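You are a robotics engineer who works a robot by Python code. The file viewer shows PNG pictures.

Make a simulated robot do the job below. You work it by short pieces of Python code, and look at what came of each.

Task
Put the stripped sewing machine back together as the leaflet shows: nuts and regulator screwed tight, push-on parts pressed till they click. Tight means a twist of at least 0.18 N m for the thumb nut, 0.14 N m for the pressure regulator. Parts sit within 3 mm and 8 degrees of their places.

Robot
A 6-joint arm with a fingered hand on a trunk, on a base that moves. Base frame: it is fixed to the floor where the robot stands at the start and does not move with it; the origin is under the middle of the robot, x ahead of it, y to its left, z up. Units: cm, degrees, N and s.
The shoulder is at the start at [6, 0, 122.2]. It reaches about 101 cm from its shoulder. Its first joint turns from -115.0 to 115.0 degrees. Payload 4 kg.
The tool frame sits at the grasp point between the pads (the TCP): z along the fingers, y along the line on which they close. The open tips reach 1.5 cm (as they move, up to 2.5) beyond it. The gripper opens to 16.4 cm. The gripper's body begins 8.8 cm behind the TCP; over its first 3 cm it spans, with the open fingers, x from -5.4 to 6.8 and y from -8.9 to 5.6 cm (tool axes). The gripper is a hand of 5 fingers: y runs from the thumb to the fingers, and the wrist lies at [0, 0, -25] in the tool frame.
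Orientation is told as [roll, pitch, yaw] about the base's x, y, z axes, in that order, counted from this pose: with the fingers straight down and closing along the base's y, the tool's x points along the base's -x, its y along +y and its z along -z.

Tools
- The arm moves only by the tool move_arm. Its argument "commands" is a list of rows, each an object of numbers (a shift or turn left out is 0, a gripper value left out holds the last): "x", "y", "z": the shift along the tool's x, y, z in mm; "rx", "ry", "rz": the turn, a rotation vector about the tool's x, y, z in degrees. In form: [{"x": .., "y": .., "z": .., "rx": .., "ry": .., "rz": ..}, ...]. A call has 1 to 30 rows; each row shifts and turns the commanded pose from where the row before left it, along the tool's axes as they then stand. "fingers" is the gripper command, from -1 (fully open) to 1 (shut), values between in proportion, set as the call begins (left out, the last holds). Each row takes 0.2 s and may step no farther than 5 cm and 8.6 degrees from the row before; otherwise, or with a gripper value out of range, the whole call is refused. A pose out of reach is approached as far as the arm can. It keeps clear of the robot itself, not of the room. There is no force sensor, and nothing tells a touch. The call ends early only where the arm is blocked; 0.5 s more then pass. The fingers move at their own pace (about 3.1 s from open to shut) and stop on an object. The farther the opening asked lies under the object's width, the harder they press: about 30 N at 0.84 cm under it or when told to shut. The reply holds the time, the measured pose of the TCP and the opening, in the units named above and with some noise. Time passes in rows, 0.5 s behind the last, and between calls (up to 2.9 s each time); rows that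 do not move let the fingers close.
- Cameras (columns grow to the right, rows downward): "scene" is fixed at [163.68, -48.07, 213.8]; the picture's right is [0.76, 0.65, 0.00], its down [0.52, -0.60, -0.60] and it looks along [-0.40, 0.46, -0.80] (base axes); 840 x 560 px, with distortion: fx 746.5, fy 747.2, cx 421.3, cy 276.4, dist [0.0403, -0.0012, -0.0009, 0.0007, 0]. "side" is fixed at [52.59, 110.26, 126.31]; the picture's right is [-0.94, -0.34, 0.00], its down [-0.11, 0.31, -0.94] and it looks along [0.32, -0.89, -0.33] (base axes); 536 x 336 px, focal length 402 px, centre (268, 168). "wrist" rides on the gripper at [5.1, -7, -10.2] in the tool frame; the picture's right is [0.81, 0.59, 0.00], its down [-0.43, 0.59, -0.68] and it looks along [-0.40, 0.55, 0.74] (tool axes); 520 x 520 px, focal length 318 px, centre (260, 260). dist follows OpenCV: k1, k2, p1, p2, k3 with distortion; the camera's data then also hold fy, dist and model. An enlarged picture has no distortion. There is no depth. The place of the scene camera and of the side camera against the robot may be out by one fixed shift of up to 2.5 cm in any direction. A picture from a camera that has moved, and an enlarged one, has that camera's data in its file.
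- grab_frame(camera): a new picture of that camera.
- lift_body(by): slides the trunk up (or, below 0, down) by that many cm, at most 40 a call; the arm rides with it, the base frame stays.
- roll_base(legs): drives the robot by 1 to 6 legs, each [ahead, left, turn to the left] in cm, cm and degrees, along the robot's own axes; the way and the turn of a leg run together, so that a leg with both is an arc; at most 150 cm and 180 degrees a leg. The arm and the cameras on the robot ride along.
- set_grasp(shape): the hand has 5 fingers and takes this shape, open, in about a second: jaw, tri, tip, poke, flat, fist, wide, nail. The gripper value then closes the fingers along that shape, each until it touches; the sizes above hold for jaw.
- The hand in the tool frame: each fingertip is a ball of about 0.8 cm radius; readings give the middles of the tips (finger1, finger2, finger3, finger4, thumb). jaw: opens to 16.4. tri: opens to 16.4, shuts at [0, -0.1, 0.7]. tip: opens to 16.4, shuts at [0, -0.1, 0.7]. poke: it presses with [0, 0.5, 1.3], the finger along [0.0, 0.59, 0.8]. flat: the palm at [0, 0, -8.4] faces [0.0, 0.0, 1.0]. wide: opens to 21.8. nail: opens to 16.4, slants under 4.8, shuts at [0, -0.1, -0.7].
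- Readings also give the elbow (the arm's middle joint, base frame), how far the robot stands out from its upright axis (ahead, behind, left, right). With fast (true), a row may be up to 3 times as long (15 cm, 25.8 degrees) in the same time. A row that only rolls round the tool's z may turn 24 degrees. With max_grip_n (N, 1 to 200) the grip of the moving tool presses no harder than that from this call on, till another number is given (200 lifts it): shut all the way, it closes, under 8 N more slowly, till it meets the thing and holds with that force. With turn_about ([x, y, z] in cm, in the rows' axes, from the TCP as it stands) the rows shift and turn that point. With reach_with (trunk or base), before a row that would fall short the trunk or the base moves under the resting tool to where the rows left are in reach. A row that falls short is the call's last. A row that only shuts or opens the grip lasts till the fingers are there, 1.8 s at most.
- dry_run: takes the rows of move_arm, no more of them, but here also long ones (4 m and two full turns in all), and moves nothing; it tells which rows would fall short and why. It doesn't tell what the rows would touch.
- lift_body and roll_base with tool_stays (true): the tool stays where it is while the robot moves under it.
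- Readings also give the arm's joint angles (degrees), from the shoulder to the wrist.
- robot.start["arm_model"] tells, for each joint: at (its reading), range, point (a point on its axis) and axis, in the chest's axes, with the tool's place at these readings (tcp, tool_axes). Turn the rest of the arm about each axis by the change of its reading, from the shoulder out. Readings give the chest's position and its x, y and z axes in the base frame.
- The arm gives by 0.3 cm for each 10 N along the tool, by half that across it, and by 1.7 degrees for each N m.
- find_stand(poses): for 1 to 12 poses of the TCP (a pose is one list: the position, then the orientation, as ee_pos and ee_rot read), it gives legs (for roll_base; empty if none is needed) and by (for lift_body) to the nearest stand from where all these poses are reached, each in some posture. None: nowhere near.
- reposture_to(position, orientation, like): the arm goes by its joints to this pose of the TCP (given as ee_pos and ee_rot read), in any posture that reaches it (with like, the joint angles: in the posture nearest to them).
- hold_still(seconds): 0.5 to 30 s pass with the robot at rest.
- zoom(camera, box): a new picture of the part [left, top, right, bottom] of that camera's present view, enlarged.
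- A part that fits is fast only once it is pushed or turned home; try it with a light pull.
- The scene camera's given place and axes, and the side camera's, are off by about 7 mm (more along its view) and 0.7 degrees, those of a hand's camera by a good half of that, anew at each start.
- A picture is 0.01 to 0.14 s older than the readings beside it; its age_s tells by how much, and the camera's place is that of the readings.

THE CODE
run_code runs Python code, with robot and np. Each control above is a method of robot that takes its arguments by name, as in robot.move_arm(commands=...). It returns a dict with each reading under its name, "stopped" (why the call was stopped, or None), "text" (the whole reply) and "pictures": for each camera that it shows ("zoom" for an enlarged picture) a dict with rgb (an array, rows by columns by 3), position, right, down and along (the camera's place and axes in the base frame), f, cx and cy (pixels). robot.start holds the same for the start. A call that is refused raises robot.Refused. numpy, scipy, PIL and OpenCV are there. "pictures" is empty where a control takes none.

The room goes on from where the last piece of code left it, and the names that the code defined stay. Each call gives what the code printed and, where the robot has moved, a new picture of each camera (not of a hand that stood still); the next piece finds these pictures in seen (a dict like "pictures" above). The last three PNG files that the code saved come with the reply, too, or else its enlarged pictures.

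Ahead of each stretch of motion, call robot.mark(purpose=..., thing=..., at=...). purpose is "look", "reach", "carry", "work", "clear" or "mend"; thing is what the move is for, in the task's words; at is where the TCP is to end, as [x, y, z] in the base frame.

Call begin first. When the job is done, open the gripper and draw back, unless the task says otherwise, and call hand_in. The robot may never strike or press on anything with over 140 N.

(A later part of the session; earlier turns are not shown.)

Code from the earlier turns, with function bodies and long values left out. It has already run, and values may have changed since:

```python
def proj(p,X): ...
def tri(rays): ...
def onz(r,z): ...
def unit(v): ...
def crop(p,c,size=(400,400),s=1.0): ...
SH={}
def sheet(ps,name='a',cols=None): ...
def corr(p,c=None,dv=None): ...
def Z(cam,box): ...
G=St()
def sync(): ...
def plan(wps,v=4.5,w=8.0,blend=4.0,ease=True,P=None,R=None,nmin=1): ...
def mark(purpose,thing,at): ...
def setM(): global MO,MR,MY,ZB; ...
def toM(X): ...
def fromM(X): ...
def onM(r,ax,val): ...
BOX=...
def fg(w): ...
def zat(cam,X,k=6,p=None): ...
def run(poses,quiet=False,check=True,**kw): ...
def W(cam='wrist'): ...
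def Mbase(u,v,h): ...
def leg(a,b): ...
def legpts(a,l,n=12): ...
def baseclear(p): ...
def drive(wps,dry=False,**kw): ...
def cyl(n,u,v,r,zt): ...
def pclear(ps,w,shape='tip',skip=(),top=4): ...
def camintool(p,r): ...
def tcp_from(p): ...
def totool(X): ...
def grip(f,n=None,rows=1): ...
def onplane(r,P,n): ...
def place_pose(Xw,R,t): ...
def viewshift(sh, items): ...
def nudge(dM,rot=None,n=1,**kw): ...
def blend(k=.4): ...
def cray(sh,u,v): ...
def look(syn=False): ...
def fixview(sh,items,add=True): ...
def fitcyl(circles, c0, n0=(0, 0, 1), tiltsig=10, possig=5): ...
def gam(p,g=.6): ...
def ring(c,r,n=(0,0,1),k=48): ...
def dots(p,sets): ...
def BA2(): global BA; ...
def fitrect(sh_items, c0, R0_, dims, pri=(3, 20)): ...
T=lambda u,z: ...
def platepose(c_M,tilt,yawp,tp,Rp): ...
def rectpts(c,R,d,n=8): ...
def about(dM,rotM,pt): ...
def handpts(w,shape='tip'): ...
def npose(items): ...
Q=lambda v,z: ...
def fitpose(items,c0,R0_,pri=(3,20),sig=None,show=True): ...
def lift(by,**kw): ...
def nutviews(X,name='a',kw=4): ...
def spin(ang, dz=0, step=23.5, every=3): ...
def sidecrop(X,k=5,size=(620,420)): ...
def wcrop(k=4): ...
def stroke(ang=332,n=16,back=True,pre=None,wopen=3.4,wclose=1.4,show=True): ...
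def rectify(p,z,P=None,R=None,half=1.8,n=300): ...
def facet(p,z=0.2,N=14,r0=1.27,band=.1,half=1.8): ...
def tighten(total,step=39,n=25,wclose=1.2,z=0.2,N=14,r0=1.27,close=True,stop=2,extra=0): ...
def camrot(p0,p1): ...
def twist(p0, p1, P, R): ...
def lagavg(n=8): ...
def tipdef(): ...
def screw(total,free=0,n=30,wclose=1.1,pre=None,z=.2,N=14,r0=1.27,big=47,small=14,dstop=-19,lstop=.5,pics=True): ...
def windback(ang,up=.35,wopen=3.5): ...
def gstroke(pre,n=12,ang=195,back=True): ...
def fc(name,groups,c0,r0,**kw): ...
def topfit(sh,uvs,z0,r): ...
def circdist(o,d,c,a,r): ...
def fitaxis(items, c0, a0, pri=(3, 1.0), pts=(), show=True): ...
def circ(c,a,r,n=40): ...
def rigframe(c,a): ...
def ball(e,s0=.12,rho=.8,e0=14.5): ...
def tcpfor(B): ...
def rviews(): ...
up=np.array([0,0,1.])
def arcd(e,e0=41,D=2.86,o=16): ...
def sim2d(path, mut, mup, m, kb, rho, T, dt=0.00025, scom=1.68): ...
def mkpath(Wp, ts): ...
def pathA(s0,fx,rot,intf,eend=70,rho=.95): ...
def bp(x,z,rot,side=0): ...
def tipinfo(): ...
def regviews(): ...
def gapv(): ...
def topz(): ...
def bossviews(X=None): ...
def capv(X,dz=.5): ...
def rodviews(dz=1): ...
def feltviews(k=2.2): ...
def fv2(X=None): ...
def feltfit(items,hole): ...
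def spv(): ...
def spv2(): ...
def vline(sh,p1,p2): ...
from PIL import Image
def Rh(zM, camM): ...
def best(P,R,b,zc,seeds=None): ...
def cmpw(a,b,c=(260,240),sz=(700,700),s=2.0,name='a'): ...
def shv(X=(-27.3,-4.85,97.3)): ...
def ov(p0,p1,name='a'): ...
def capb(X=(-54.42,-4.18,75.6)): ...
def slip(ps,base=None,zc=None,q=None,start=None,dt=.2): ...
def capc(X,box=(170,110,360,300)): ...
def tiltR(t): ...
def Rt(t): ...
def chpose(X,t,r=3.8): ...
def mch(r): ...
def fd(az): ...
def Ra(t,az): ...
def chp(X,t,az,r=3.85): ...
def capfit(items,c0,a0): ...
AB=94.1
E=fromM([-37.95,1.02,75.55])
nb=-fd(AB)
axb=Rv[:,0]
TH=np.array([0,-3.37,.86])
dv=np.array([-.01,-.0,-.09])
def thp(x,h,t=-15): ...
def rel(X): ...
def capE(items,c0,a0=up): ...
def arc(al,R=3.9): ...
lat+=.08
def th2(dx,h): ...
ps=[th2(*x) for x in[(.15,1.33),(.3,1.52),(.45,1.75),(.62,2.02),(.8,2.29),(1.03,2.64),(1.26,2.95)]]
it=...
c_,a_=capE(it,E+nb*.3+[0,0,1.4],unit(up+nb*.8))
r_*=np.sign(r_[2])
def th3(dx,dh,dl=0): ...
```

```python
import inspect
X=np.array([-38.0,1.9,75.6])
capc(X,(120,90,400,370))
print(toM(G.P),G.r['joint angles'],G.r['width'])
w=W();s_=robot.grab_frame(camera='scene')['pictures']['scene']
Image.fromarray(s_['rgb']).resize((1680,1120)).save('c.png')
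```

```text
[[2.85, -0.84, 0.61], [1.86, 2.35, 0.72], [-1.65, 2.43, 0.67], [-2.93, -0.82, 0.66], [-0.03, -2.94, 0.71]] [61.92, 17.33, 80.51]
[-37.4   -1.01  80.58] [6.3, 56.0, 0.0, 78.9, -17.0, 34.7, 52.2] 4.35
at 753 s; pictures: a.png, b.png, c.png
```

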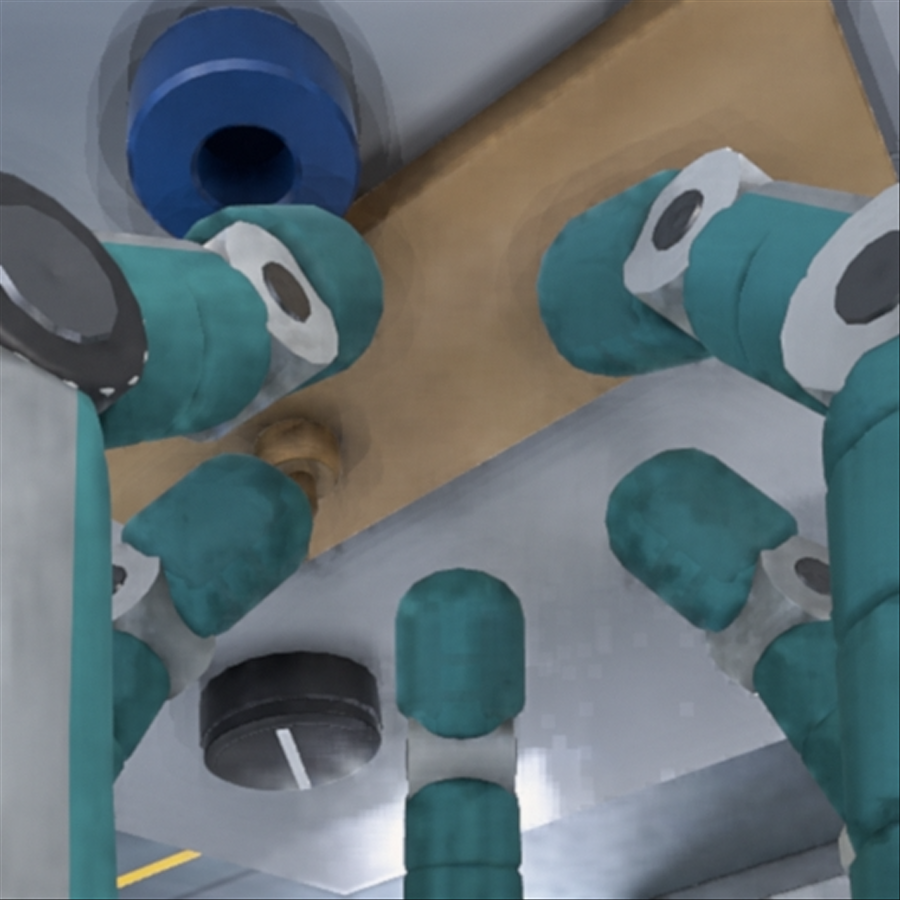

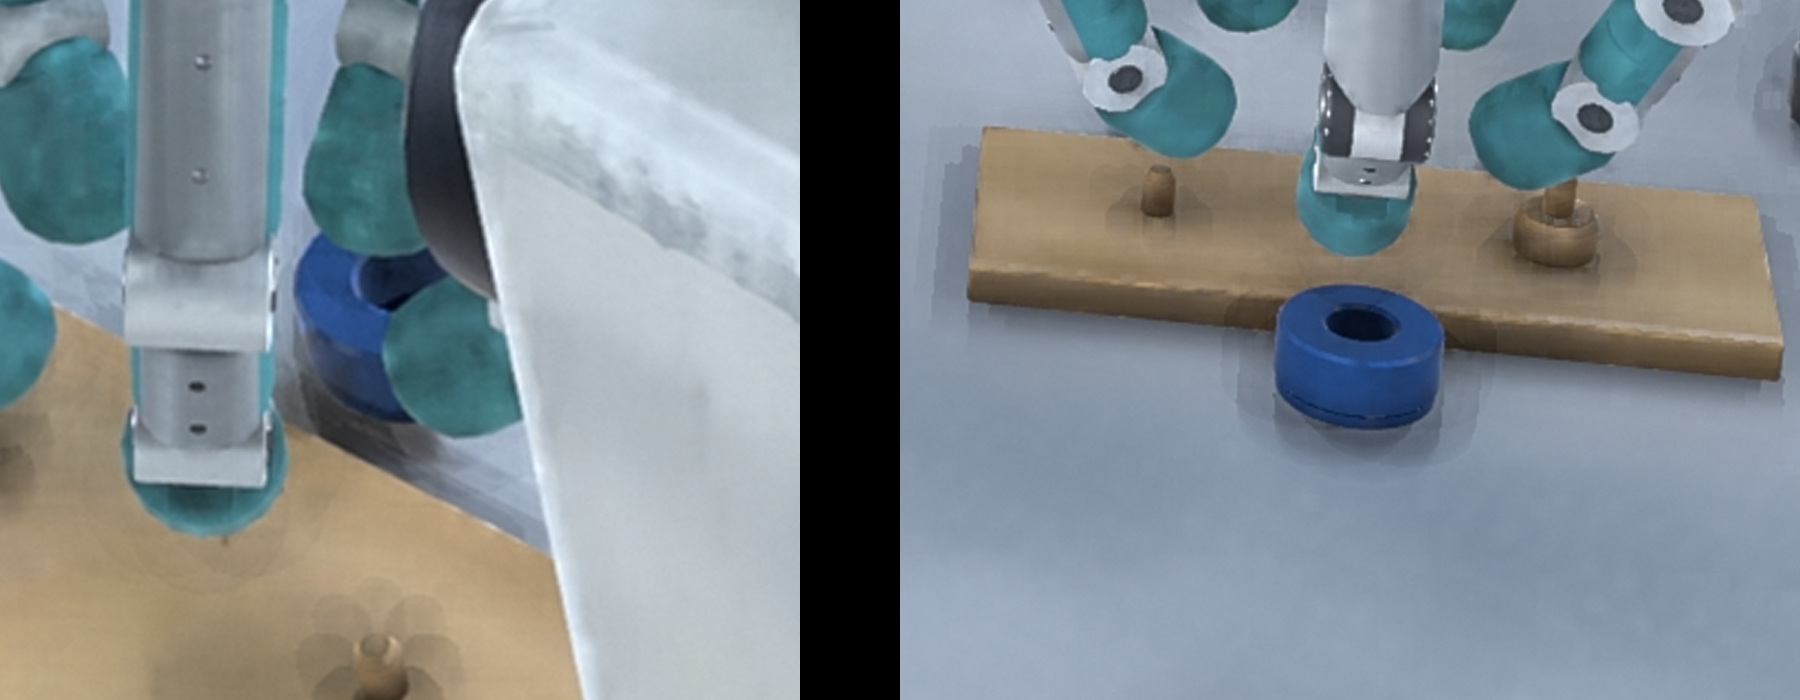

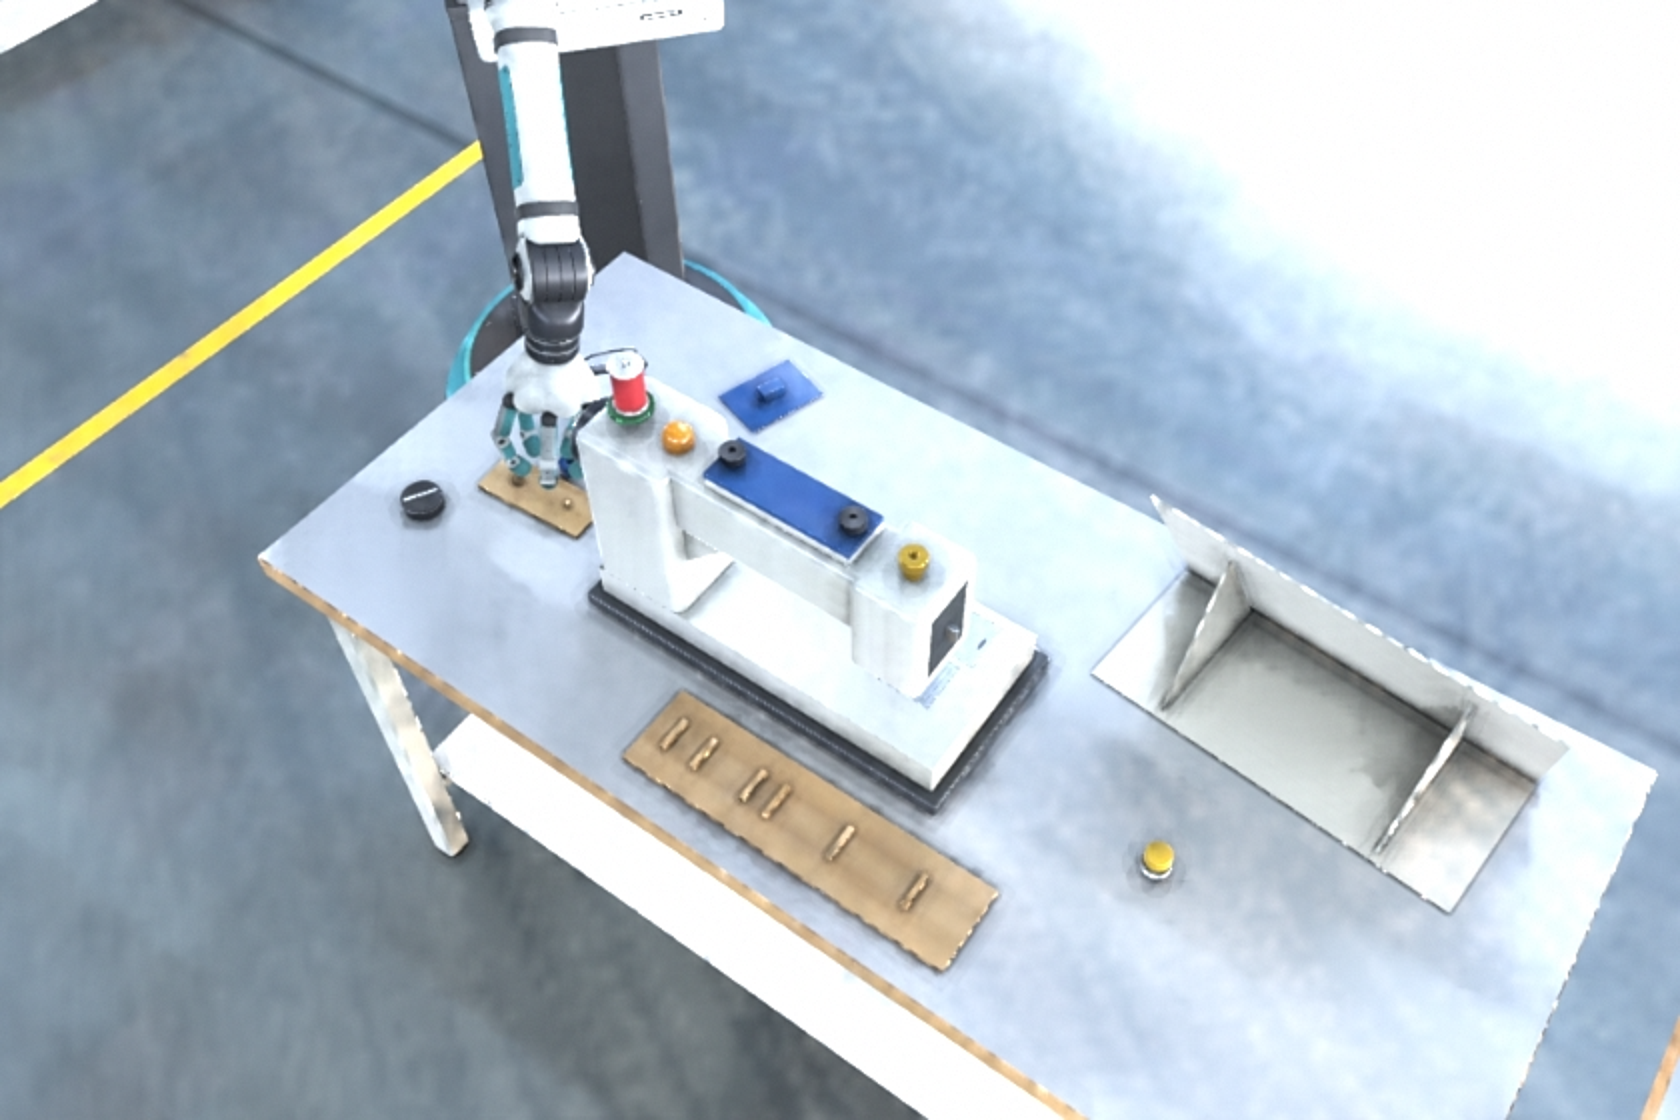

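```python
import time
def prof():
    rs=np.linspace(1.46,-1.46,11)
    pts=[(-1.5,-.25),(-1.5,.85),(1.5,.85),(1.5,-.25)]+[(r,-.88+3.07-np.sqrt(3.07**2-r*r)) for r in rs]
    return np.array(pts)   # clockwise
PV=prof();PE=np.roll(PV,-1,0)-PV;PL=np.linalg.norm(PE,axis=1);PN=np.c_[-PE[:,1],PE[:,0]]/PL[:,None]
def sdf2(px,py):
    dx=px[:,None]-PV[:,0];dy=py[:,None]-PV[:,1]
    t=np.clip((dx*PE[:,0]+dy*PE[:,1])/PL**2,0,1);ex=dx-t*PE[:,0];ey=dy-t*PE[:,1];d=np.hypot(ex,ey)
    i=d.argmin(1);a=np.arange(len(px));sg=(dx*PN[:,0]+dy*PN[:,1]);ins=sg.max(1)<0;j=sg.argmax(1)
    dd=np.where(ins,sg[a,j],d[a,i]);nx=np.where(ins,PN[j,0],ex[a,i]/(d[a,i]+1e-12));ny=np.where(ins,PN[j,1],ey[a,i]/(d[a,i]+1e-12))
    return dd,nx,ny
def sim2(al0,mt,mp,path,T,x0=None,rp=.95,edge=0.,dt=2.5e-4,settle=.1,rec=None):
    # path(t)->(N,2) pad centre ; al0 deg ; board corner at (edge,0.8)
    N=len(al0);al=np.radians(al0).copy();c,s=np.cos(al),np.sin(al)
    h=-( -PV[:,0]*s[:,None]+PV[:,1]*c[:,None]).min(1)
    if x0 is None:
        lo=np.full(N,-.2);hi=np.full(N,3.)
        for _ in range(25):
            m=(lo+hi)/2;rx=edge-m;ry=.8-h;d=sdf2(rx*c-ry*s,rx*s+ry*c)[0];lo=np.where(d<0,m,lo);hi=np.where(d<0,hi,m)
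        x=hi
    else: x=x0.copy()
    vx=np.zeros(N);vh=np.zeros(N);w=np.zeros(N);k=2e5;cd=250.;I=.75
    bt=np.zeros((N,len(PV)));bb=np.zeros(N);bp=np.zeros(N);pp=path(0,x,h,al);out=[]
    for it in range(int((T+settle)/dt)):
        t=max(0,it*dt-settle);c,s=np.cos(al),np.sin(al)
        rx=PV[:,0]*c[:,None]+PV[:,1]*s[:,None];ry=-PV[:,0]*s[:,None]+PV[:,1]*c[:,None]
        pen=-(h[:,None]+ry);ux=vx[:,None]+w[:,None]*ry;uy=vh[:,None]-w[:,None]*rx
        fn=np.where(pen>0,np.maximum(0,k*pen-cd*uy),0);bt=np.clip(bt-k*ux*dt,-mt[:,None]*fn,mt[:,None]*fn);ft=np.clip(bt-cd*.5*ux,-mt[:,None]*fn,mt[:,None]*fn)
        Fx=ft.sum(1);Fy=fn.sum(1)-981;Mz=(ft*ry-fn*rx).sum(1)
        pn=path(t,None,None,None);pv=(pn-pp)/dt;pp=pn
        for which in (0,1):
            if which==0: qx=edge-x;qy=.8-h;r=0;mu=mt;ovx=ovy=0;b=bb
            else: qx=pn[:,0]-x;qy=pn[:,1]-h;r=rp;mu=mp;ovx,ovy=pv[:,0],pv[:,1];b=bp
            d,nx,ny=sdf2(qx*c-qy*s,qx*s+qy*c);wx=nx*c+ny*s;wy=-nx*s+ny*c
            cx=qx-wx*d;cy=qy-wy*d;ux=vx+w*cy-ovx;uy=vh-w*cx-ovy
            un=ux*wx+uy*wy;ut=-ux*wy+uy*wx
            f=np.where(d<r,np.maximum(0,k*(r-d)+cd*un),0);b[:]=np.clip(b-k*ut*dt,-mu*f,mu*f);g=np.clip(b-cd*.5*ut,-mu*f,mu*f)
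            fx=-f*wx-g*wy;fy=-f*wy+g*wx;Fx+=fx;Fy+=fy;Mz+=fx*cy-fy*cx
        vx+=Fx*dt;vh+=Fy*dt;w+=Mz/I*dt;x+=vx*dt;h+=vh*dt;al+=w*dt
        if rec and it%int(rec/dt)==0: out.append((t,pn.copy(),x.copy(),h.copy(),np.degrees(al)))
    return x,h,np.degrees(al),out
def mkpath(WP,off,v=3.):
    # WP: (N,K,2)
    L=np.r_['1',np.zeros((len(WP),1)),np.cumsum(np.linalg.norm(np.diff(WP,axis=1),axis=2),1)];a=np.arange(len(WP))
    def f(t,*_):
        s=np.minimum(t*v,L[:,-1]-1e-9);i=(L<=s[:,None]).sum(1)-1;u=(s-L[a,i])/(L[a,i+1]-L[a,i])
        return WP[a,i]+(WP[a,i+1]-WP[a,i])*u[:,None]+off
    return f,L[:,-1].max()/v
rng=np.random.default_rng(0)
cands=[[(-2.3,1.82),(-1.6,1.85),(-.2,1.85),(1.,2.3),(2.2,2.9)],
       [(-2.3,1.82),(-1.7,1.85),(-.6,2.4),(.6,2.8),(2.2,3.3)],
       [(-2.3,1.82),(-1.7,1.85),(-.8,2.5),(.2,2.7),(2.2,3.6)],
       [(-2.3,1.82),(-1.7,1.85),(-.6,2.2),(.2,2.3),(2.2,3.6)]]
mts=[.25,.35,.5,.7,1.];als=[35,40,45,52]
g=[(ci,m,a) for ci in range(len(cands)) for m in mts for a in als]
WP=np.array([cands[x[0]] for x in g],float);f,T=mkpath(WP,0)
t0=time.time();x,h,al,out=sim2(np.array([q[2] for q in g],float),np.array([q[1] for q in g]),np.full(len(g),1.),f,T+.3,rec=.1)
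print(time.time()-t0);print(al.reshape(len(cands),len(mts),len(als)).round(0))
```

```text
9.494889497756958
[[[  3.   3.   5.   5.]
  [ 24.  90.  90. 105.]
  [ 91.  90. 101. 180.]
  [ 88.  90. 180. 180.]
  [110. 101. 180. 180.]]

 [[  3.   0.   2.   1.]
  [  9. 111. 180. 180.]
  [ 99. 120. 180. 180.]
  [111. 123. 180. 180.]
  [180. 180. 180. 180.]]

 [[ -2.   1.   1.  -2.]
  [ -2. 117. 180. 180.]
  [ 96. 180. 180. 180.]
  [180. 180. 180. 180.]
  [180. 180. 180. 180.]]

 [[ -4.  -4.   0.  -1.]
  [  1.  90. 114. 180.]
  [ 90.  97. 180. 180.]
  [ 90. 111. 180. 180.]
  [180. 180. 180. 180.]]]
at 753 s; pictures: none, as the robot has not moved
```

```python
cands=[[(-2.3,1.85),(-1.8,1.87),(-.8,2.5),(.2,2.7),(2.2,3.6)],
       [(-2.3,1.85),(-1.8,1.87),(-.9,2.6),(.3,2.8),(2.2,3.7)],
       [(-2.3,1.85),(-1.8,1.87),(-.9,2.6),(.0,2.7),(2.2,3.8)],
       [(-2.3,1.85),(-1.8,1.87),(-1.0,2.7),(.2,3.0),(2.2,3.7)],
       [(-2.3,1.85),(-1.8,1.87),(-.9,2.4),(.0,2.5),(2.2,3.9)],
       [(-2.3,1.85),(-1.8,1.87),(-1.0,2.5),(-.3,2.7),(2.0,3.8)]]
mts=[.3,.4,.5,.8];als=[40,46,53];offs=[(-.15,0),(.15,0),(0,.15)]
g=[(ci,m,a,o) for ci in range(len(cands)) for m in mts for a in als for o in offs]
WP=np.array([cands[x[0]] for x in g],float);f,T=mkpath(WP,np.array([q[3] for q in g]))
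x,h,al,out=sim2(np.array([q[2] for q in g],float),np.array([q[1] for q in g]),np.full(len(g),1.),f,T+.3,rec=.1)
print(al.reshape(len(cands),len(mts),-1).round(0).astype(int))
print(x.reshape(len(cands),len(mts),-1).round(1)[2])
print('E',toM(E),'nb',nb@MR,'axb',axb@MR,'lat',lat,'TH',TH,'AB',AB,'dv',dv)
print(BOX)
```

```text
[[[  3   3   3   4   4   2 180 180 180]
  [ 99 118 103 180 180 180 180 180 180]
  [106 180 111 180 180 180 180 180 180]
  [180 180 118 180 180 180 180 180 180]]

 [[  2   0   3   0  -1   3 180 180 180]
  [ 96 180 104 180 180 180 180 180 180]
  [106 180 116 180 180 180 180 180 180]
  [118 180 117 180 180 180 180 180 180]]

 [[ -2  -2  -1  -4  -3   3 180 180 180]
  [ 94 117  90 118 180 117 180 180 180]
  [ 98 180 112 180 180 118 180 180 180]
  [116 180 114 180 180 118 180 180 180]]

 [[  3  -3  16   5   6  16 180 180 180]
  [101 180 106 180 180 180 180 180 180]
  [110 180 117 180 180 180 180 180 180]
  [180 180 180 180 180 180 180 180 180]]

 [[  4   5   1  -3   2   2 118 180 117]
  [ 90 110  90 113 123 113 180 180 118]
  [ 90 113  90 116 180 115 180 180 119]
  [113 116 113 117 180 116 180 180 178]]

 [[  0   1  -2   0   1   5 117 180 117]
  [ 98 112 100 114 180 113 118 180 118]
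  [101 115 107 115 180 115 180 180 143]
  [113 116 111 115 180 115 180 180 119]]]
[[2.  2.3 1.7 1.9 2.1 1.5 4.2 4.4 4.2]
 [3.  3.  2.9 2.7 4.4 2.6 4.2 4.3 4.1]
 [3.  4.5 2.8 4.2 4.2 2.6 4.  4.2 4. ]
 [2.7 4.4 2.7 4.1 4.2 2.6 3.9 3.9 3.9]]
E [-37.95   1.02  75.55] nb [ 0.07 -1.    0.  ] axb [1.   0.07 0.  ] lat 0.2902339759828957 TH [ 0.   -3.37  0.86] AB 94.1 dv [-0.01 -0.   -0.09]
{'bed': ([-22, -9.9, 76.5], [22, 9.9, 80.93]), 'plinth': ([-23.2, -11.2, 74.62], [23.2, 11.2, 76.5]), 'head': ([10.8, -10, 89.9], [19, 0.6, 102.9]), 'arm': ([-11, -8.4, 94.4], [10.8, -1, 102.85]), 'pillar': ([-22, -9.9, 80.84], [-11, 0.7, 102.85]), 'tray': ([-7.07, -7.6, 102.85], [9.95, -2, 104.78]), 'foot': ([13.8, -5, 85.8], [15.2, -0.6, 90]), 'reg': ([13.7, -6.2, 102.8], [16.55, -3.4, 105.6]), 'shaft': ([-26.85, -5.45, 96.7], [-22, -4.25, 97.95]), 'table': ([-58.4, -28.8, 70], [81.2, 36.35, 74.7]), 'leaflet': ([28, 13.3, 74.6], [73, 29, 102]), 'dial': ([-51.3, -14.3, 74.7], [-46.5, -9.5, 76.8]), 'tens': ([42.8, -5.1, 74.7], [45.8, -2.1, 78.5]), 'board1': ([-45.9, -5.2, 74.7], [-30.9, 1.1, 75.55]), 'board2': ([-6.5, -24.8, 74.7], [33, -14.8, 75.5]), 'tstud': ([6.45, -1, 97.8], [7.5, 0.35, 98.85]), 'dpeg': ([np.float64(-16.856595534963297), 0.7, np.float64(90.37431706417857)], [np.float64(-15.456595534963299), 2, np.float64(91.17431706417858)]), 'guide': ([1.1, 4.2, 81], [7.4, 6.7, 81.65]), 'fence': ([7.35, 3.45, 81], [8.6, 7.45, 82.65]), 'leafbase': ([28, 10, 74.6], [71, 29, 75.1]), 'strut2': ([60.5, 11, 74.6], [62.5, 29, 95]), 'nut1': ([-6.9, -6.1, 104.7], [-4.25, -3.5, 106.4]), 'nut2': ([7.1, -6.1, 104.7], [9.8, -3.5, 106.4]), 'nut3': ([3.65, 4.15, 81.6], [6.3, 6.75, 83.1]), 'fplate': ([-31.3, 19.8, 74.7], [-20.3, 33, 75.15]), 'boss': ([-14.1, -6.45, 102.8], [-10.85, -3.2, 104.9]), 'spstud':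 ([-20.1, -6.65, 102.8], [-16.4, -3.0, 111.1]), 'plate_h': ([-27.0, 24.6, 74.7], [-24.5, 27.95, 76.7]), 'feltd': ([-20.7, -7.25, 104.3], [-15.8, -2.4, 104.8]), 'hwheel': ([-24.55, -8.65, 93.5], [-22, -1.0, 101.15]), 'hub': ([-25.65, -6.85, 95.3], [-24.5, -2.8, 99.35]), 'peg1': ([-42.4, -2.9, 75.5], [-41, -1.45, 77.35]), 'peg2': ([-34.5, -1.9, 75.5], [-33.9, -1.3, 76.55])}
at 753 s; pictures: none, as the robot has not moved
```

```python
look()
zw=Z('wrist',[110,60,330,280]);c1=crop(zw,(260,260),(1300,1300),1300/520)
sheet([c1],'a')
zd=zat('side',fromM([-38,0,75.6]),6);c2=crop(zd,proj(corr(zd),fromM([-38,0,75.6])),(1800,900),3.6);sheet([c2],'b')
```

```text
  true M [-37.53  -0.99  80.34] z-axis [0.013, -0.257, -0.966] yaw 4.1 dev [-0.12  0.02 -0.24] [ 0.07  0.29 -0.05] w 4.35
at 753 s; pictures: a.png, b.png
```

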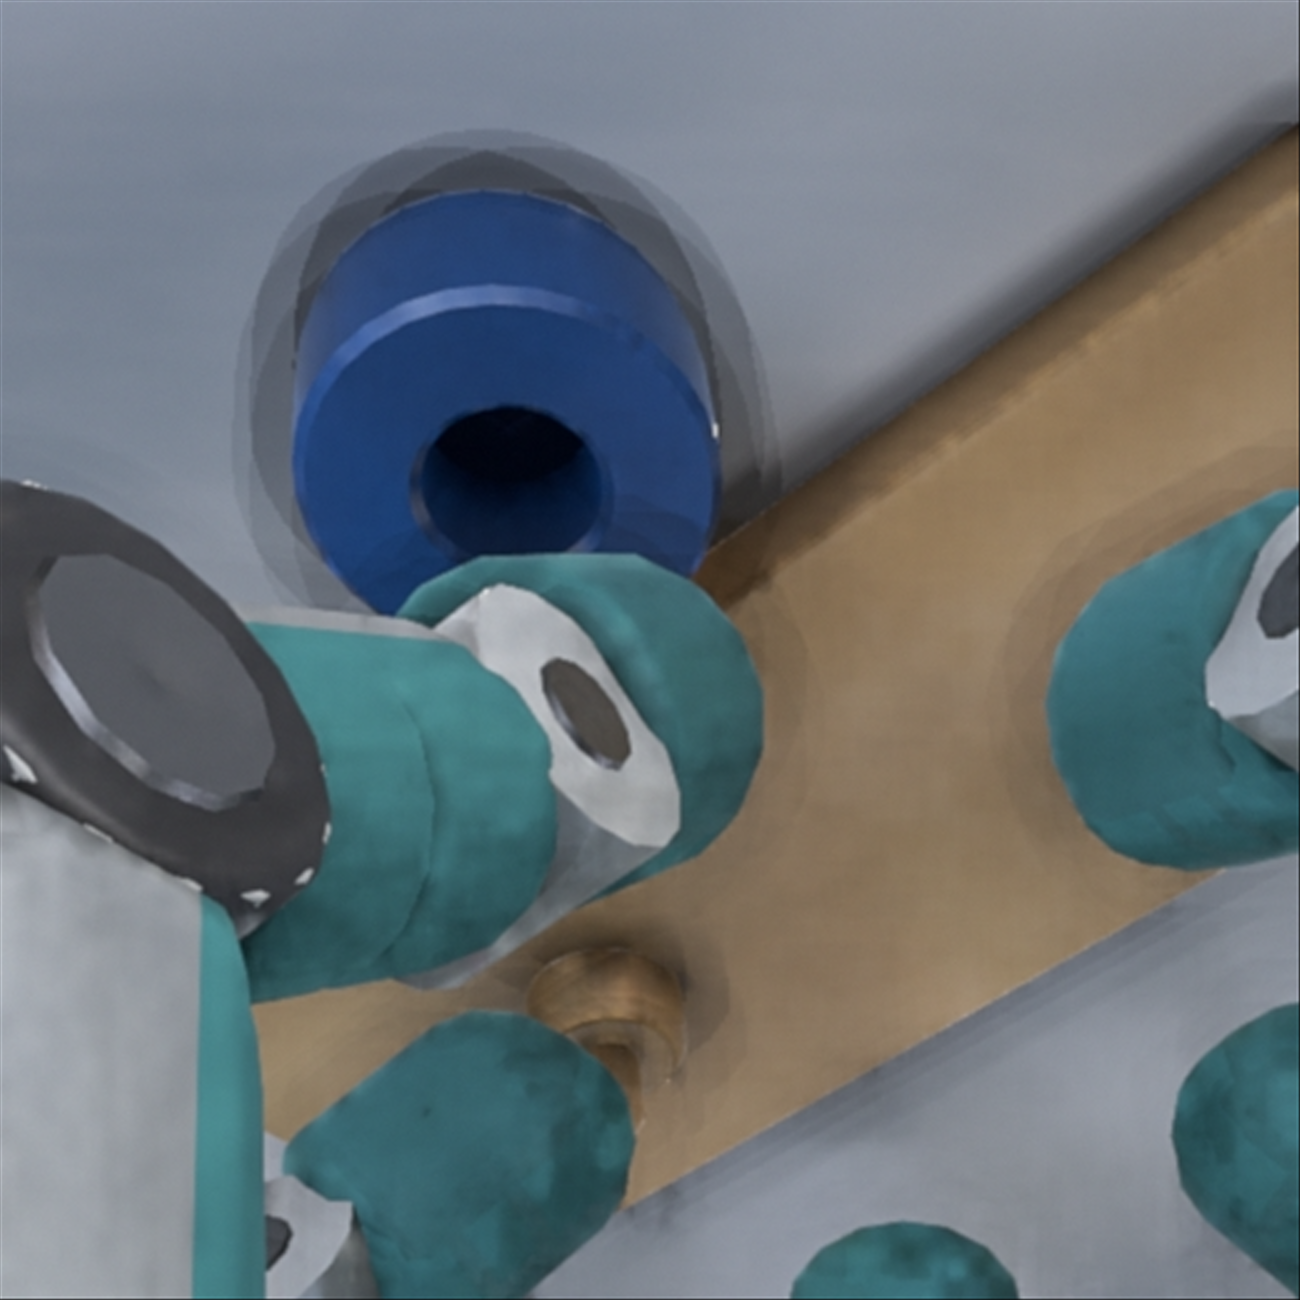

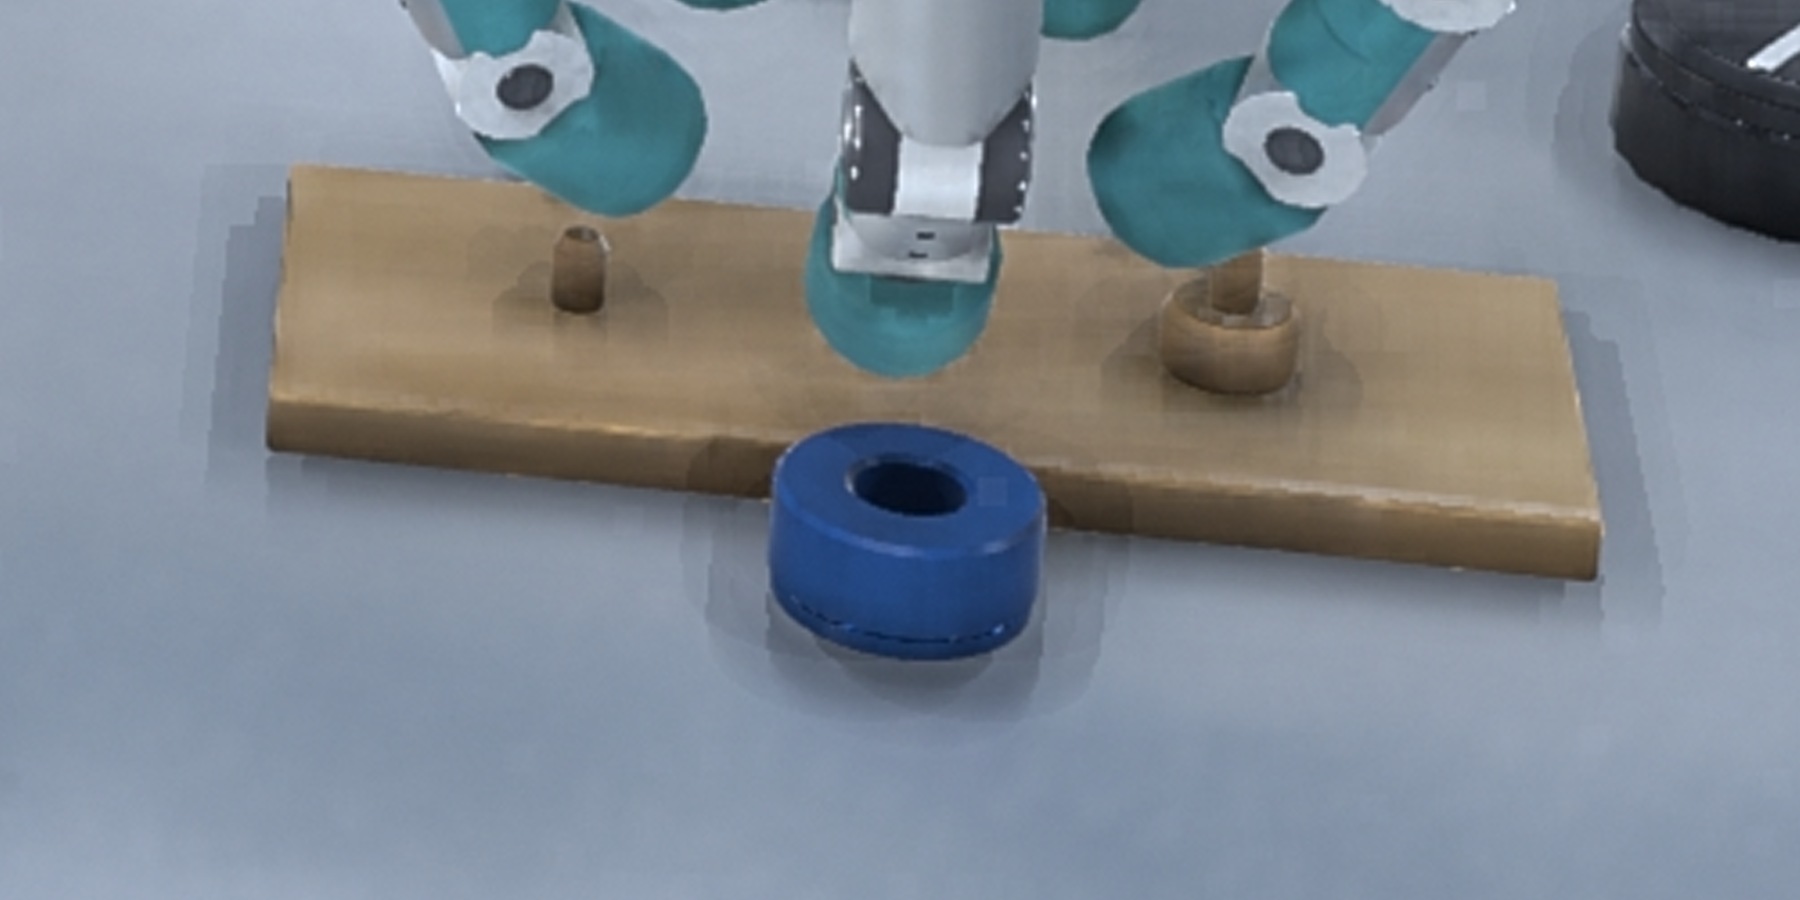

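```python
it=[('a',[(303,410),(335,350),(400,303),(480,285),(560,292),(640,335),(700,410),(720,480),(712,550),(294,470),(310,530),(350,585)],-.08,1.5),
    ('a',[(420,190+12),(490,189),(560,200),(360,237)],-1.1,1.5),
    ('b',[(775,500),(810,535),(900,558),(1000,552),(1040,525),(800,440),(880,423),(960,432),(1020,465)],-.08,1.5)]
c_,a_=fitaxis(it,fromM([-38,1.9,76.48]),up)
c_,a_=fitaxis(it[:2],fromM([-38,1.9,76.48]),up)
for uv in [(800,555),(880,497),(1000,410),(1150,300),(1290,200)]: print('top',onM(cray('a',*uv),2,75.55).round(2))
for uv in [(720,545),(830,465),(1000,347),(1150,238),(1295,127)]: print('bot',onM(cray('a',*uv),2,74.75).round(2))
for uv in [(270,402),(650,440),(1100,478),(1598,524)]: print('side top',onM(cray('b',*uv),2,75.55).round(2))
for uv in [(268,447),(650,488),(1100,531),(1598,578)]: print('side bot',onM(cray('b',*uv),2,74.75).round(2))
for uv in [(640,1200),(900,1060),(1200,880)]: print('back',onM(cray('a',*uv),2,75.55).round(2))
print(onM(cray('b',580,303),2,75.55),onM(cray('b',1230,368),2,75.55))
```

```text
axis c [-38.09   2.37  76.45] dir [-0.004, 0.018, 1.0] azim 102.3 elev 88.9 res 0.076
  axis c [-38.04   2.44  76.56] dir [-0.06, -0.029, 0.998] azim -154.4 elev 86.2 res 0.052
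top [-37.02   0.04  75.55]
top [-36.22   0.1   75.55]
top [-35.07   0.19  75.55]
top [-33.73   0.3   75.55]
top [-32.58   0.37  75.55]
bot [-37.75  -0.01  74.75]
bot [-36.58   0.07  74.75]
bot [-34.93   0.13  74.75]
bot [-33.56   0.22  74.75]
bot [-32.31   0.33  74.75]
side top [-30.86   0.68  75.55]
side top [-35.2    0.43  75.55]
side top [-40.24  -0.03  75.55]
side top [-45.72  -0.44  75.55]
side bot [-30.84   0.31  74.75]
side bot [-35.23   0.11  74.75]
side bot [-40.3   -0.25  74.75]
side bot [-45.81  -0.65  74.75]
back [-43.49  -6.29  75.55]
back [-39.77  -6.15  75.55]
back [-35.92  -5.75  75.55]
[-34.16  -2.7   75.55] [-41.66  -3.1   75.55]
at 753 s; pictures: none, as the robot has not moved
```

```python
Cc=fromM([-38.08,2.40,74.75]);E=fromM([-38.08,-0.04,75.55]);AB=94.2;nb=-fd(AB);axb=fd(AB-90);lat=0.
dv=MR@np.array([-.05,0,-.12])
Rg=Ra(-9.5,AB);TC=np.array([-.06,.12,.86])
Pg=Cc+[0,0,.95+2.45*np.sin(np.radians(9.5))]-Rg@TC
print(toM(Pg),Rg[:,2]@MR)
mark('mend','blue cap',Pg)
ps=plan([(Pg-dv+[0,0,3.0],Rg),(Pg-dv+[0,0,.35],Rg)],v=1.0,w=3,blend=1.5)
for p,r in ps: print(toM(p+r@np.array([0,-3.0,.86])).round(2))
run(ps,fingers=fg(3.5),max_grip_n=5)
look();capc([-38.08,2.4,75.6]);print(toM(G.aP)-toM(Pg))
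```

```text
[-38.04   2.66  76.93] [ 0.01 -0.16 -0.99]
[-37.68   2.21  78.93]
[-37.82   3.12  78.87]
[-37.97   4.03  78.8 ]
[-38.1    4.88  78.56]
[-38.18   5.4   77.88]
[-38.2    5.47  77.  ]
[-38.2    5.47  76.33]
[-38.2    5.47  76.06]
t 755.5 pos [61.08 20.98 77.46] rot [9.6, 0.0, -170.8] w 3.47 err [-0.1  -0.04  0.06] [-0.1  -0.02 -0.2 ] q [5.8, 57.1, 0.0, 81.3, -10.6, 34.6, 47.8] stop None
  true M [-38.17   2.72  77.41] z-axis [0.012, -0.163, -0.987] yaw 4.1 dev [-0.18  0.06  0.01] [ 0.12 -0.03 -0.07] w 3.47
[[2.43, -0.81, 0.69], [1.57, 2.09, 0.63], [-1.5, 1.98, 0.76], [-2.41, -0.76, 0.69], [0.0, -2.54, 0.6]] [61.08, 20.98, 77.46]
[-0.13  0.06  0.48]
at 755 s; pictures: scene, wrist, side, a.png, b.png
```

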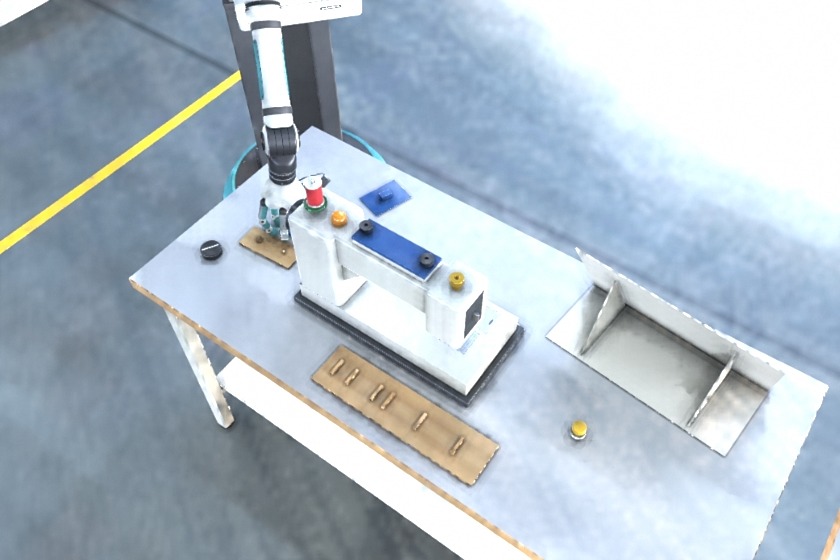

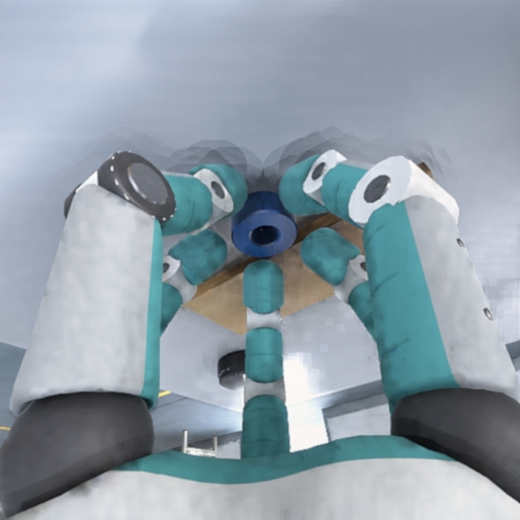

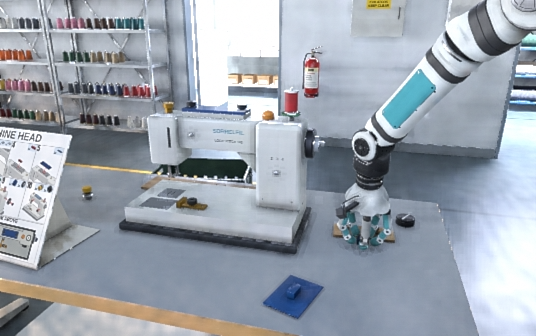

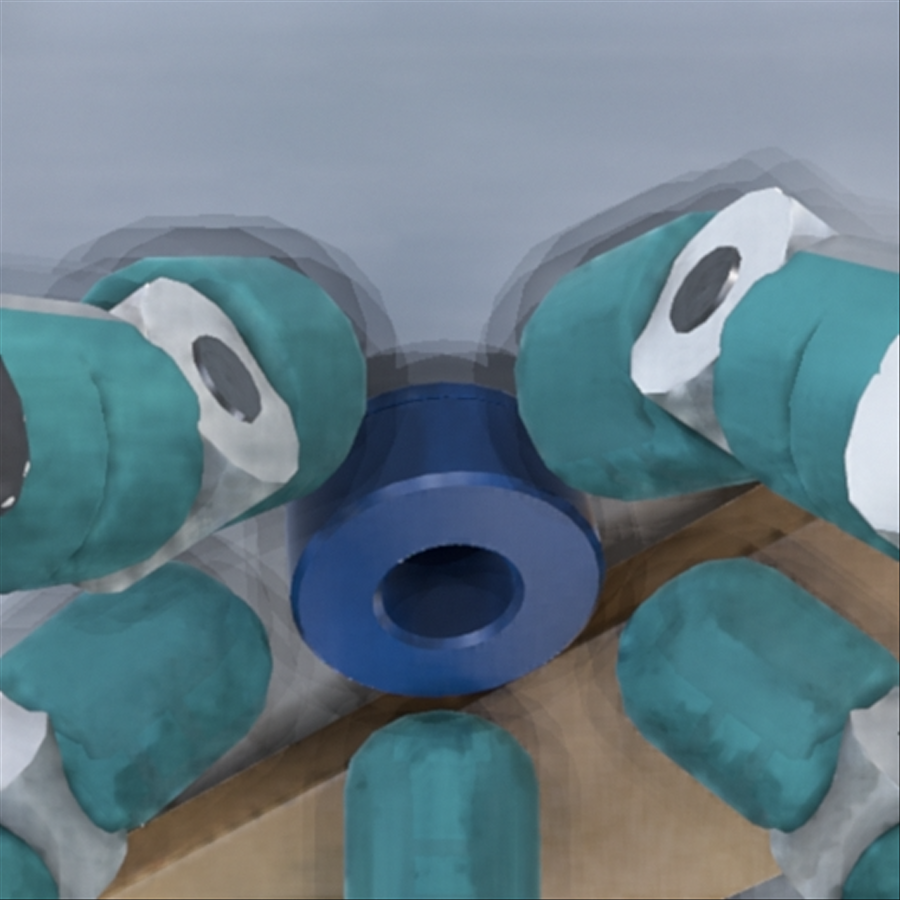

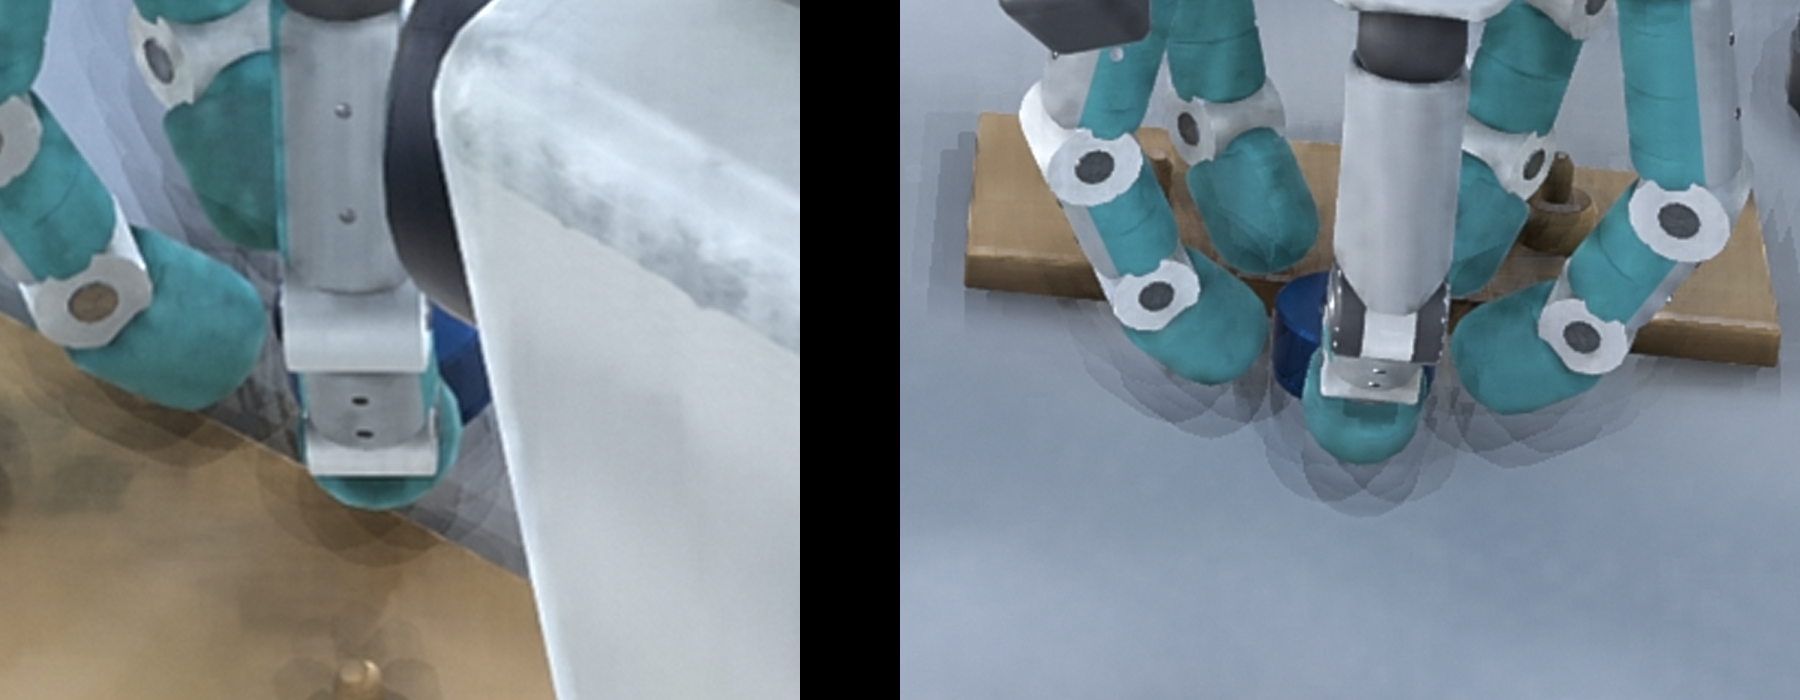

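```python
it=[('a',[(291,600),(305,540),(370,488),(450,472),(530,485),(585,525),(604,575),(590,635),(530,680),(450,696),(370,683),(315,648)],-.08,1.5),
    ('a',[(400,395),(450,389),(500,396)],-1.1,1.5)]
c_,a_=fitaxis(it,fromM([-38.08,2.4,76.48]),up,pri=((3,3,.03),.02))
Cc=np.r_[c_[:2],74.75];Pg=Cc+[0,0,.95+2.45*np.sin(np.radians(9.5))]-Rg@TC
d=(Pg-G.aP)@MR;print(d)
nudge(d+[0,0,.03],n=2)
look();w0=G.w;print(toM(G.aP)-toM(Pg))
```

```text
axis c [-38.17   2.39  76.53] dir [-0.052, 0.052, 0.997] azim 135.2 elev 85.8 res 0.069
[ 0.04 -0.06 -0.48]
  true M [-37.97   2.7   76.94] z-axis [0.013, -0.165, -0.986] yaw 4.1 dev [-0.01  0.1  -0.01] [-0.02 -0.05 -0.15] w 3.47
[0.17 0.05 0.01]
at 757 s; pictures: scene, wrist, side
```

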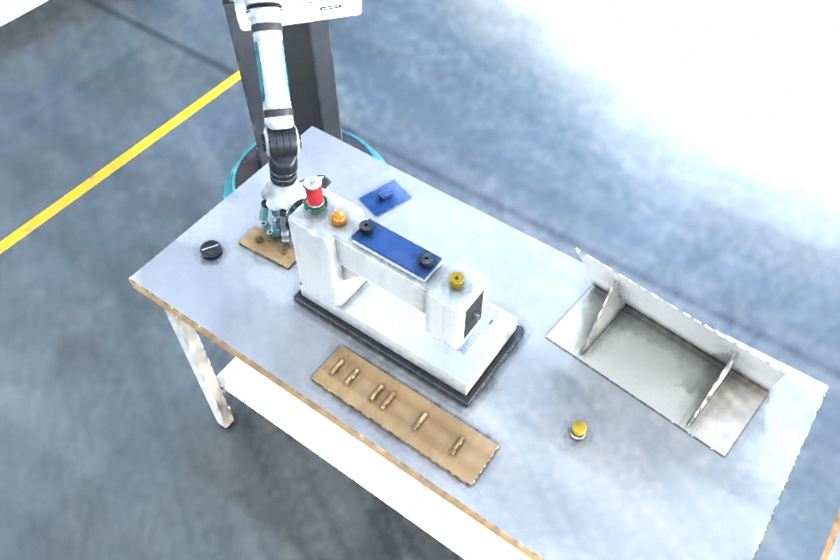

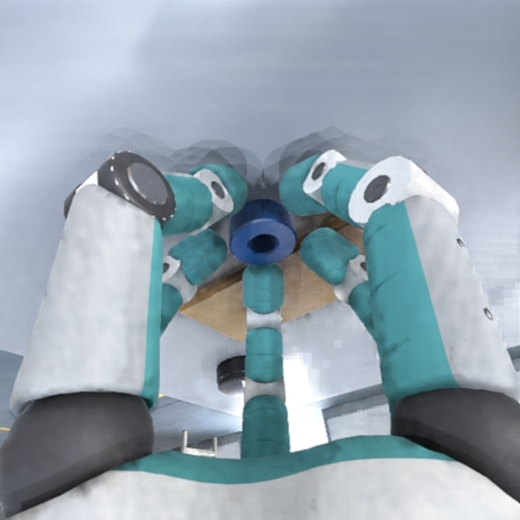

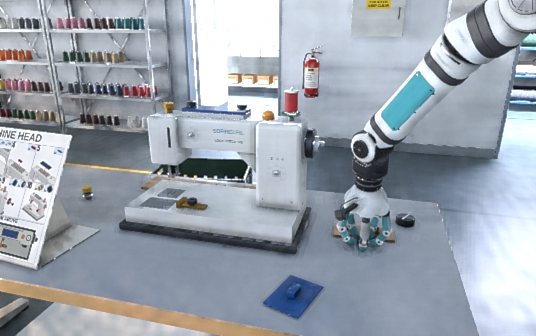

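```python
nudge([-.1,-.03,-.04],n=8,fingers=1,max_grip_n=5)
print(G.r['width'],G.r['fingertips'])
look();capc([-38.08,2.4,75.6])
```

```text
2.53 [[1.83, -0.57, 0.69], [1.18, 1.69, 0.57], [-1.26, 1.69, 0.77], [-2.03, -0.58, 0.69], [0.04, -2.0, 0.71]]
  true M [-38.15   2.78  77.  ] z-axis [0.012, -0.164, -0.986] yaw 4.0 dev [-0.1   0.21  0.09] [ 0.05 -0.01 -0.17] w 2.53
[[1.83, -0.57, 0.69], [1.18, 1.69, 0.57], [-1.26, 1.69, 0.77], [-2.03, -0.58, 0.69], [0.04, -2.0, 0.71]] [61.1, 20.93, 76.96]
at 759 s; pictures: scene, wrist, side, a.png, b.png
```

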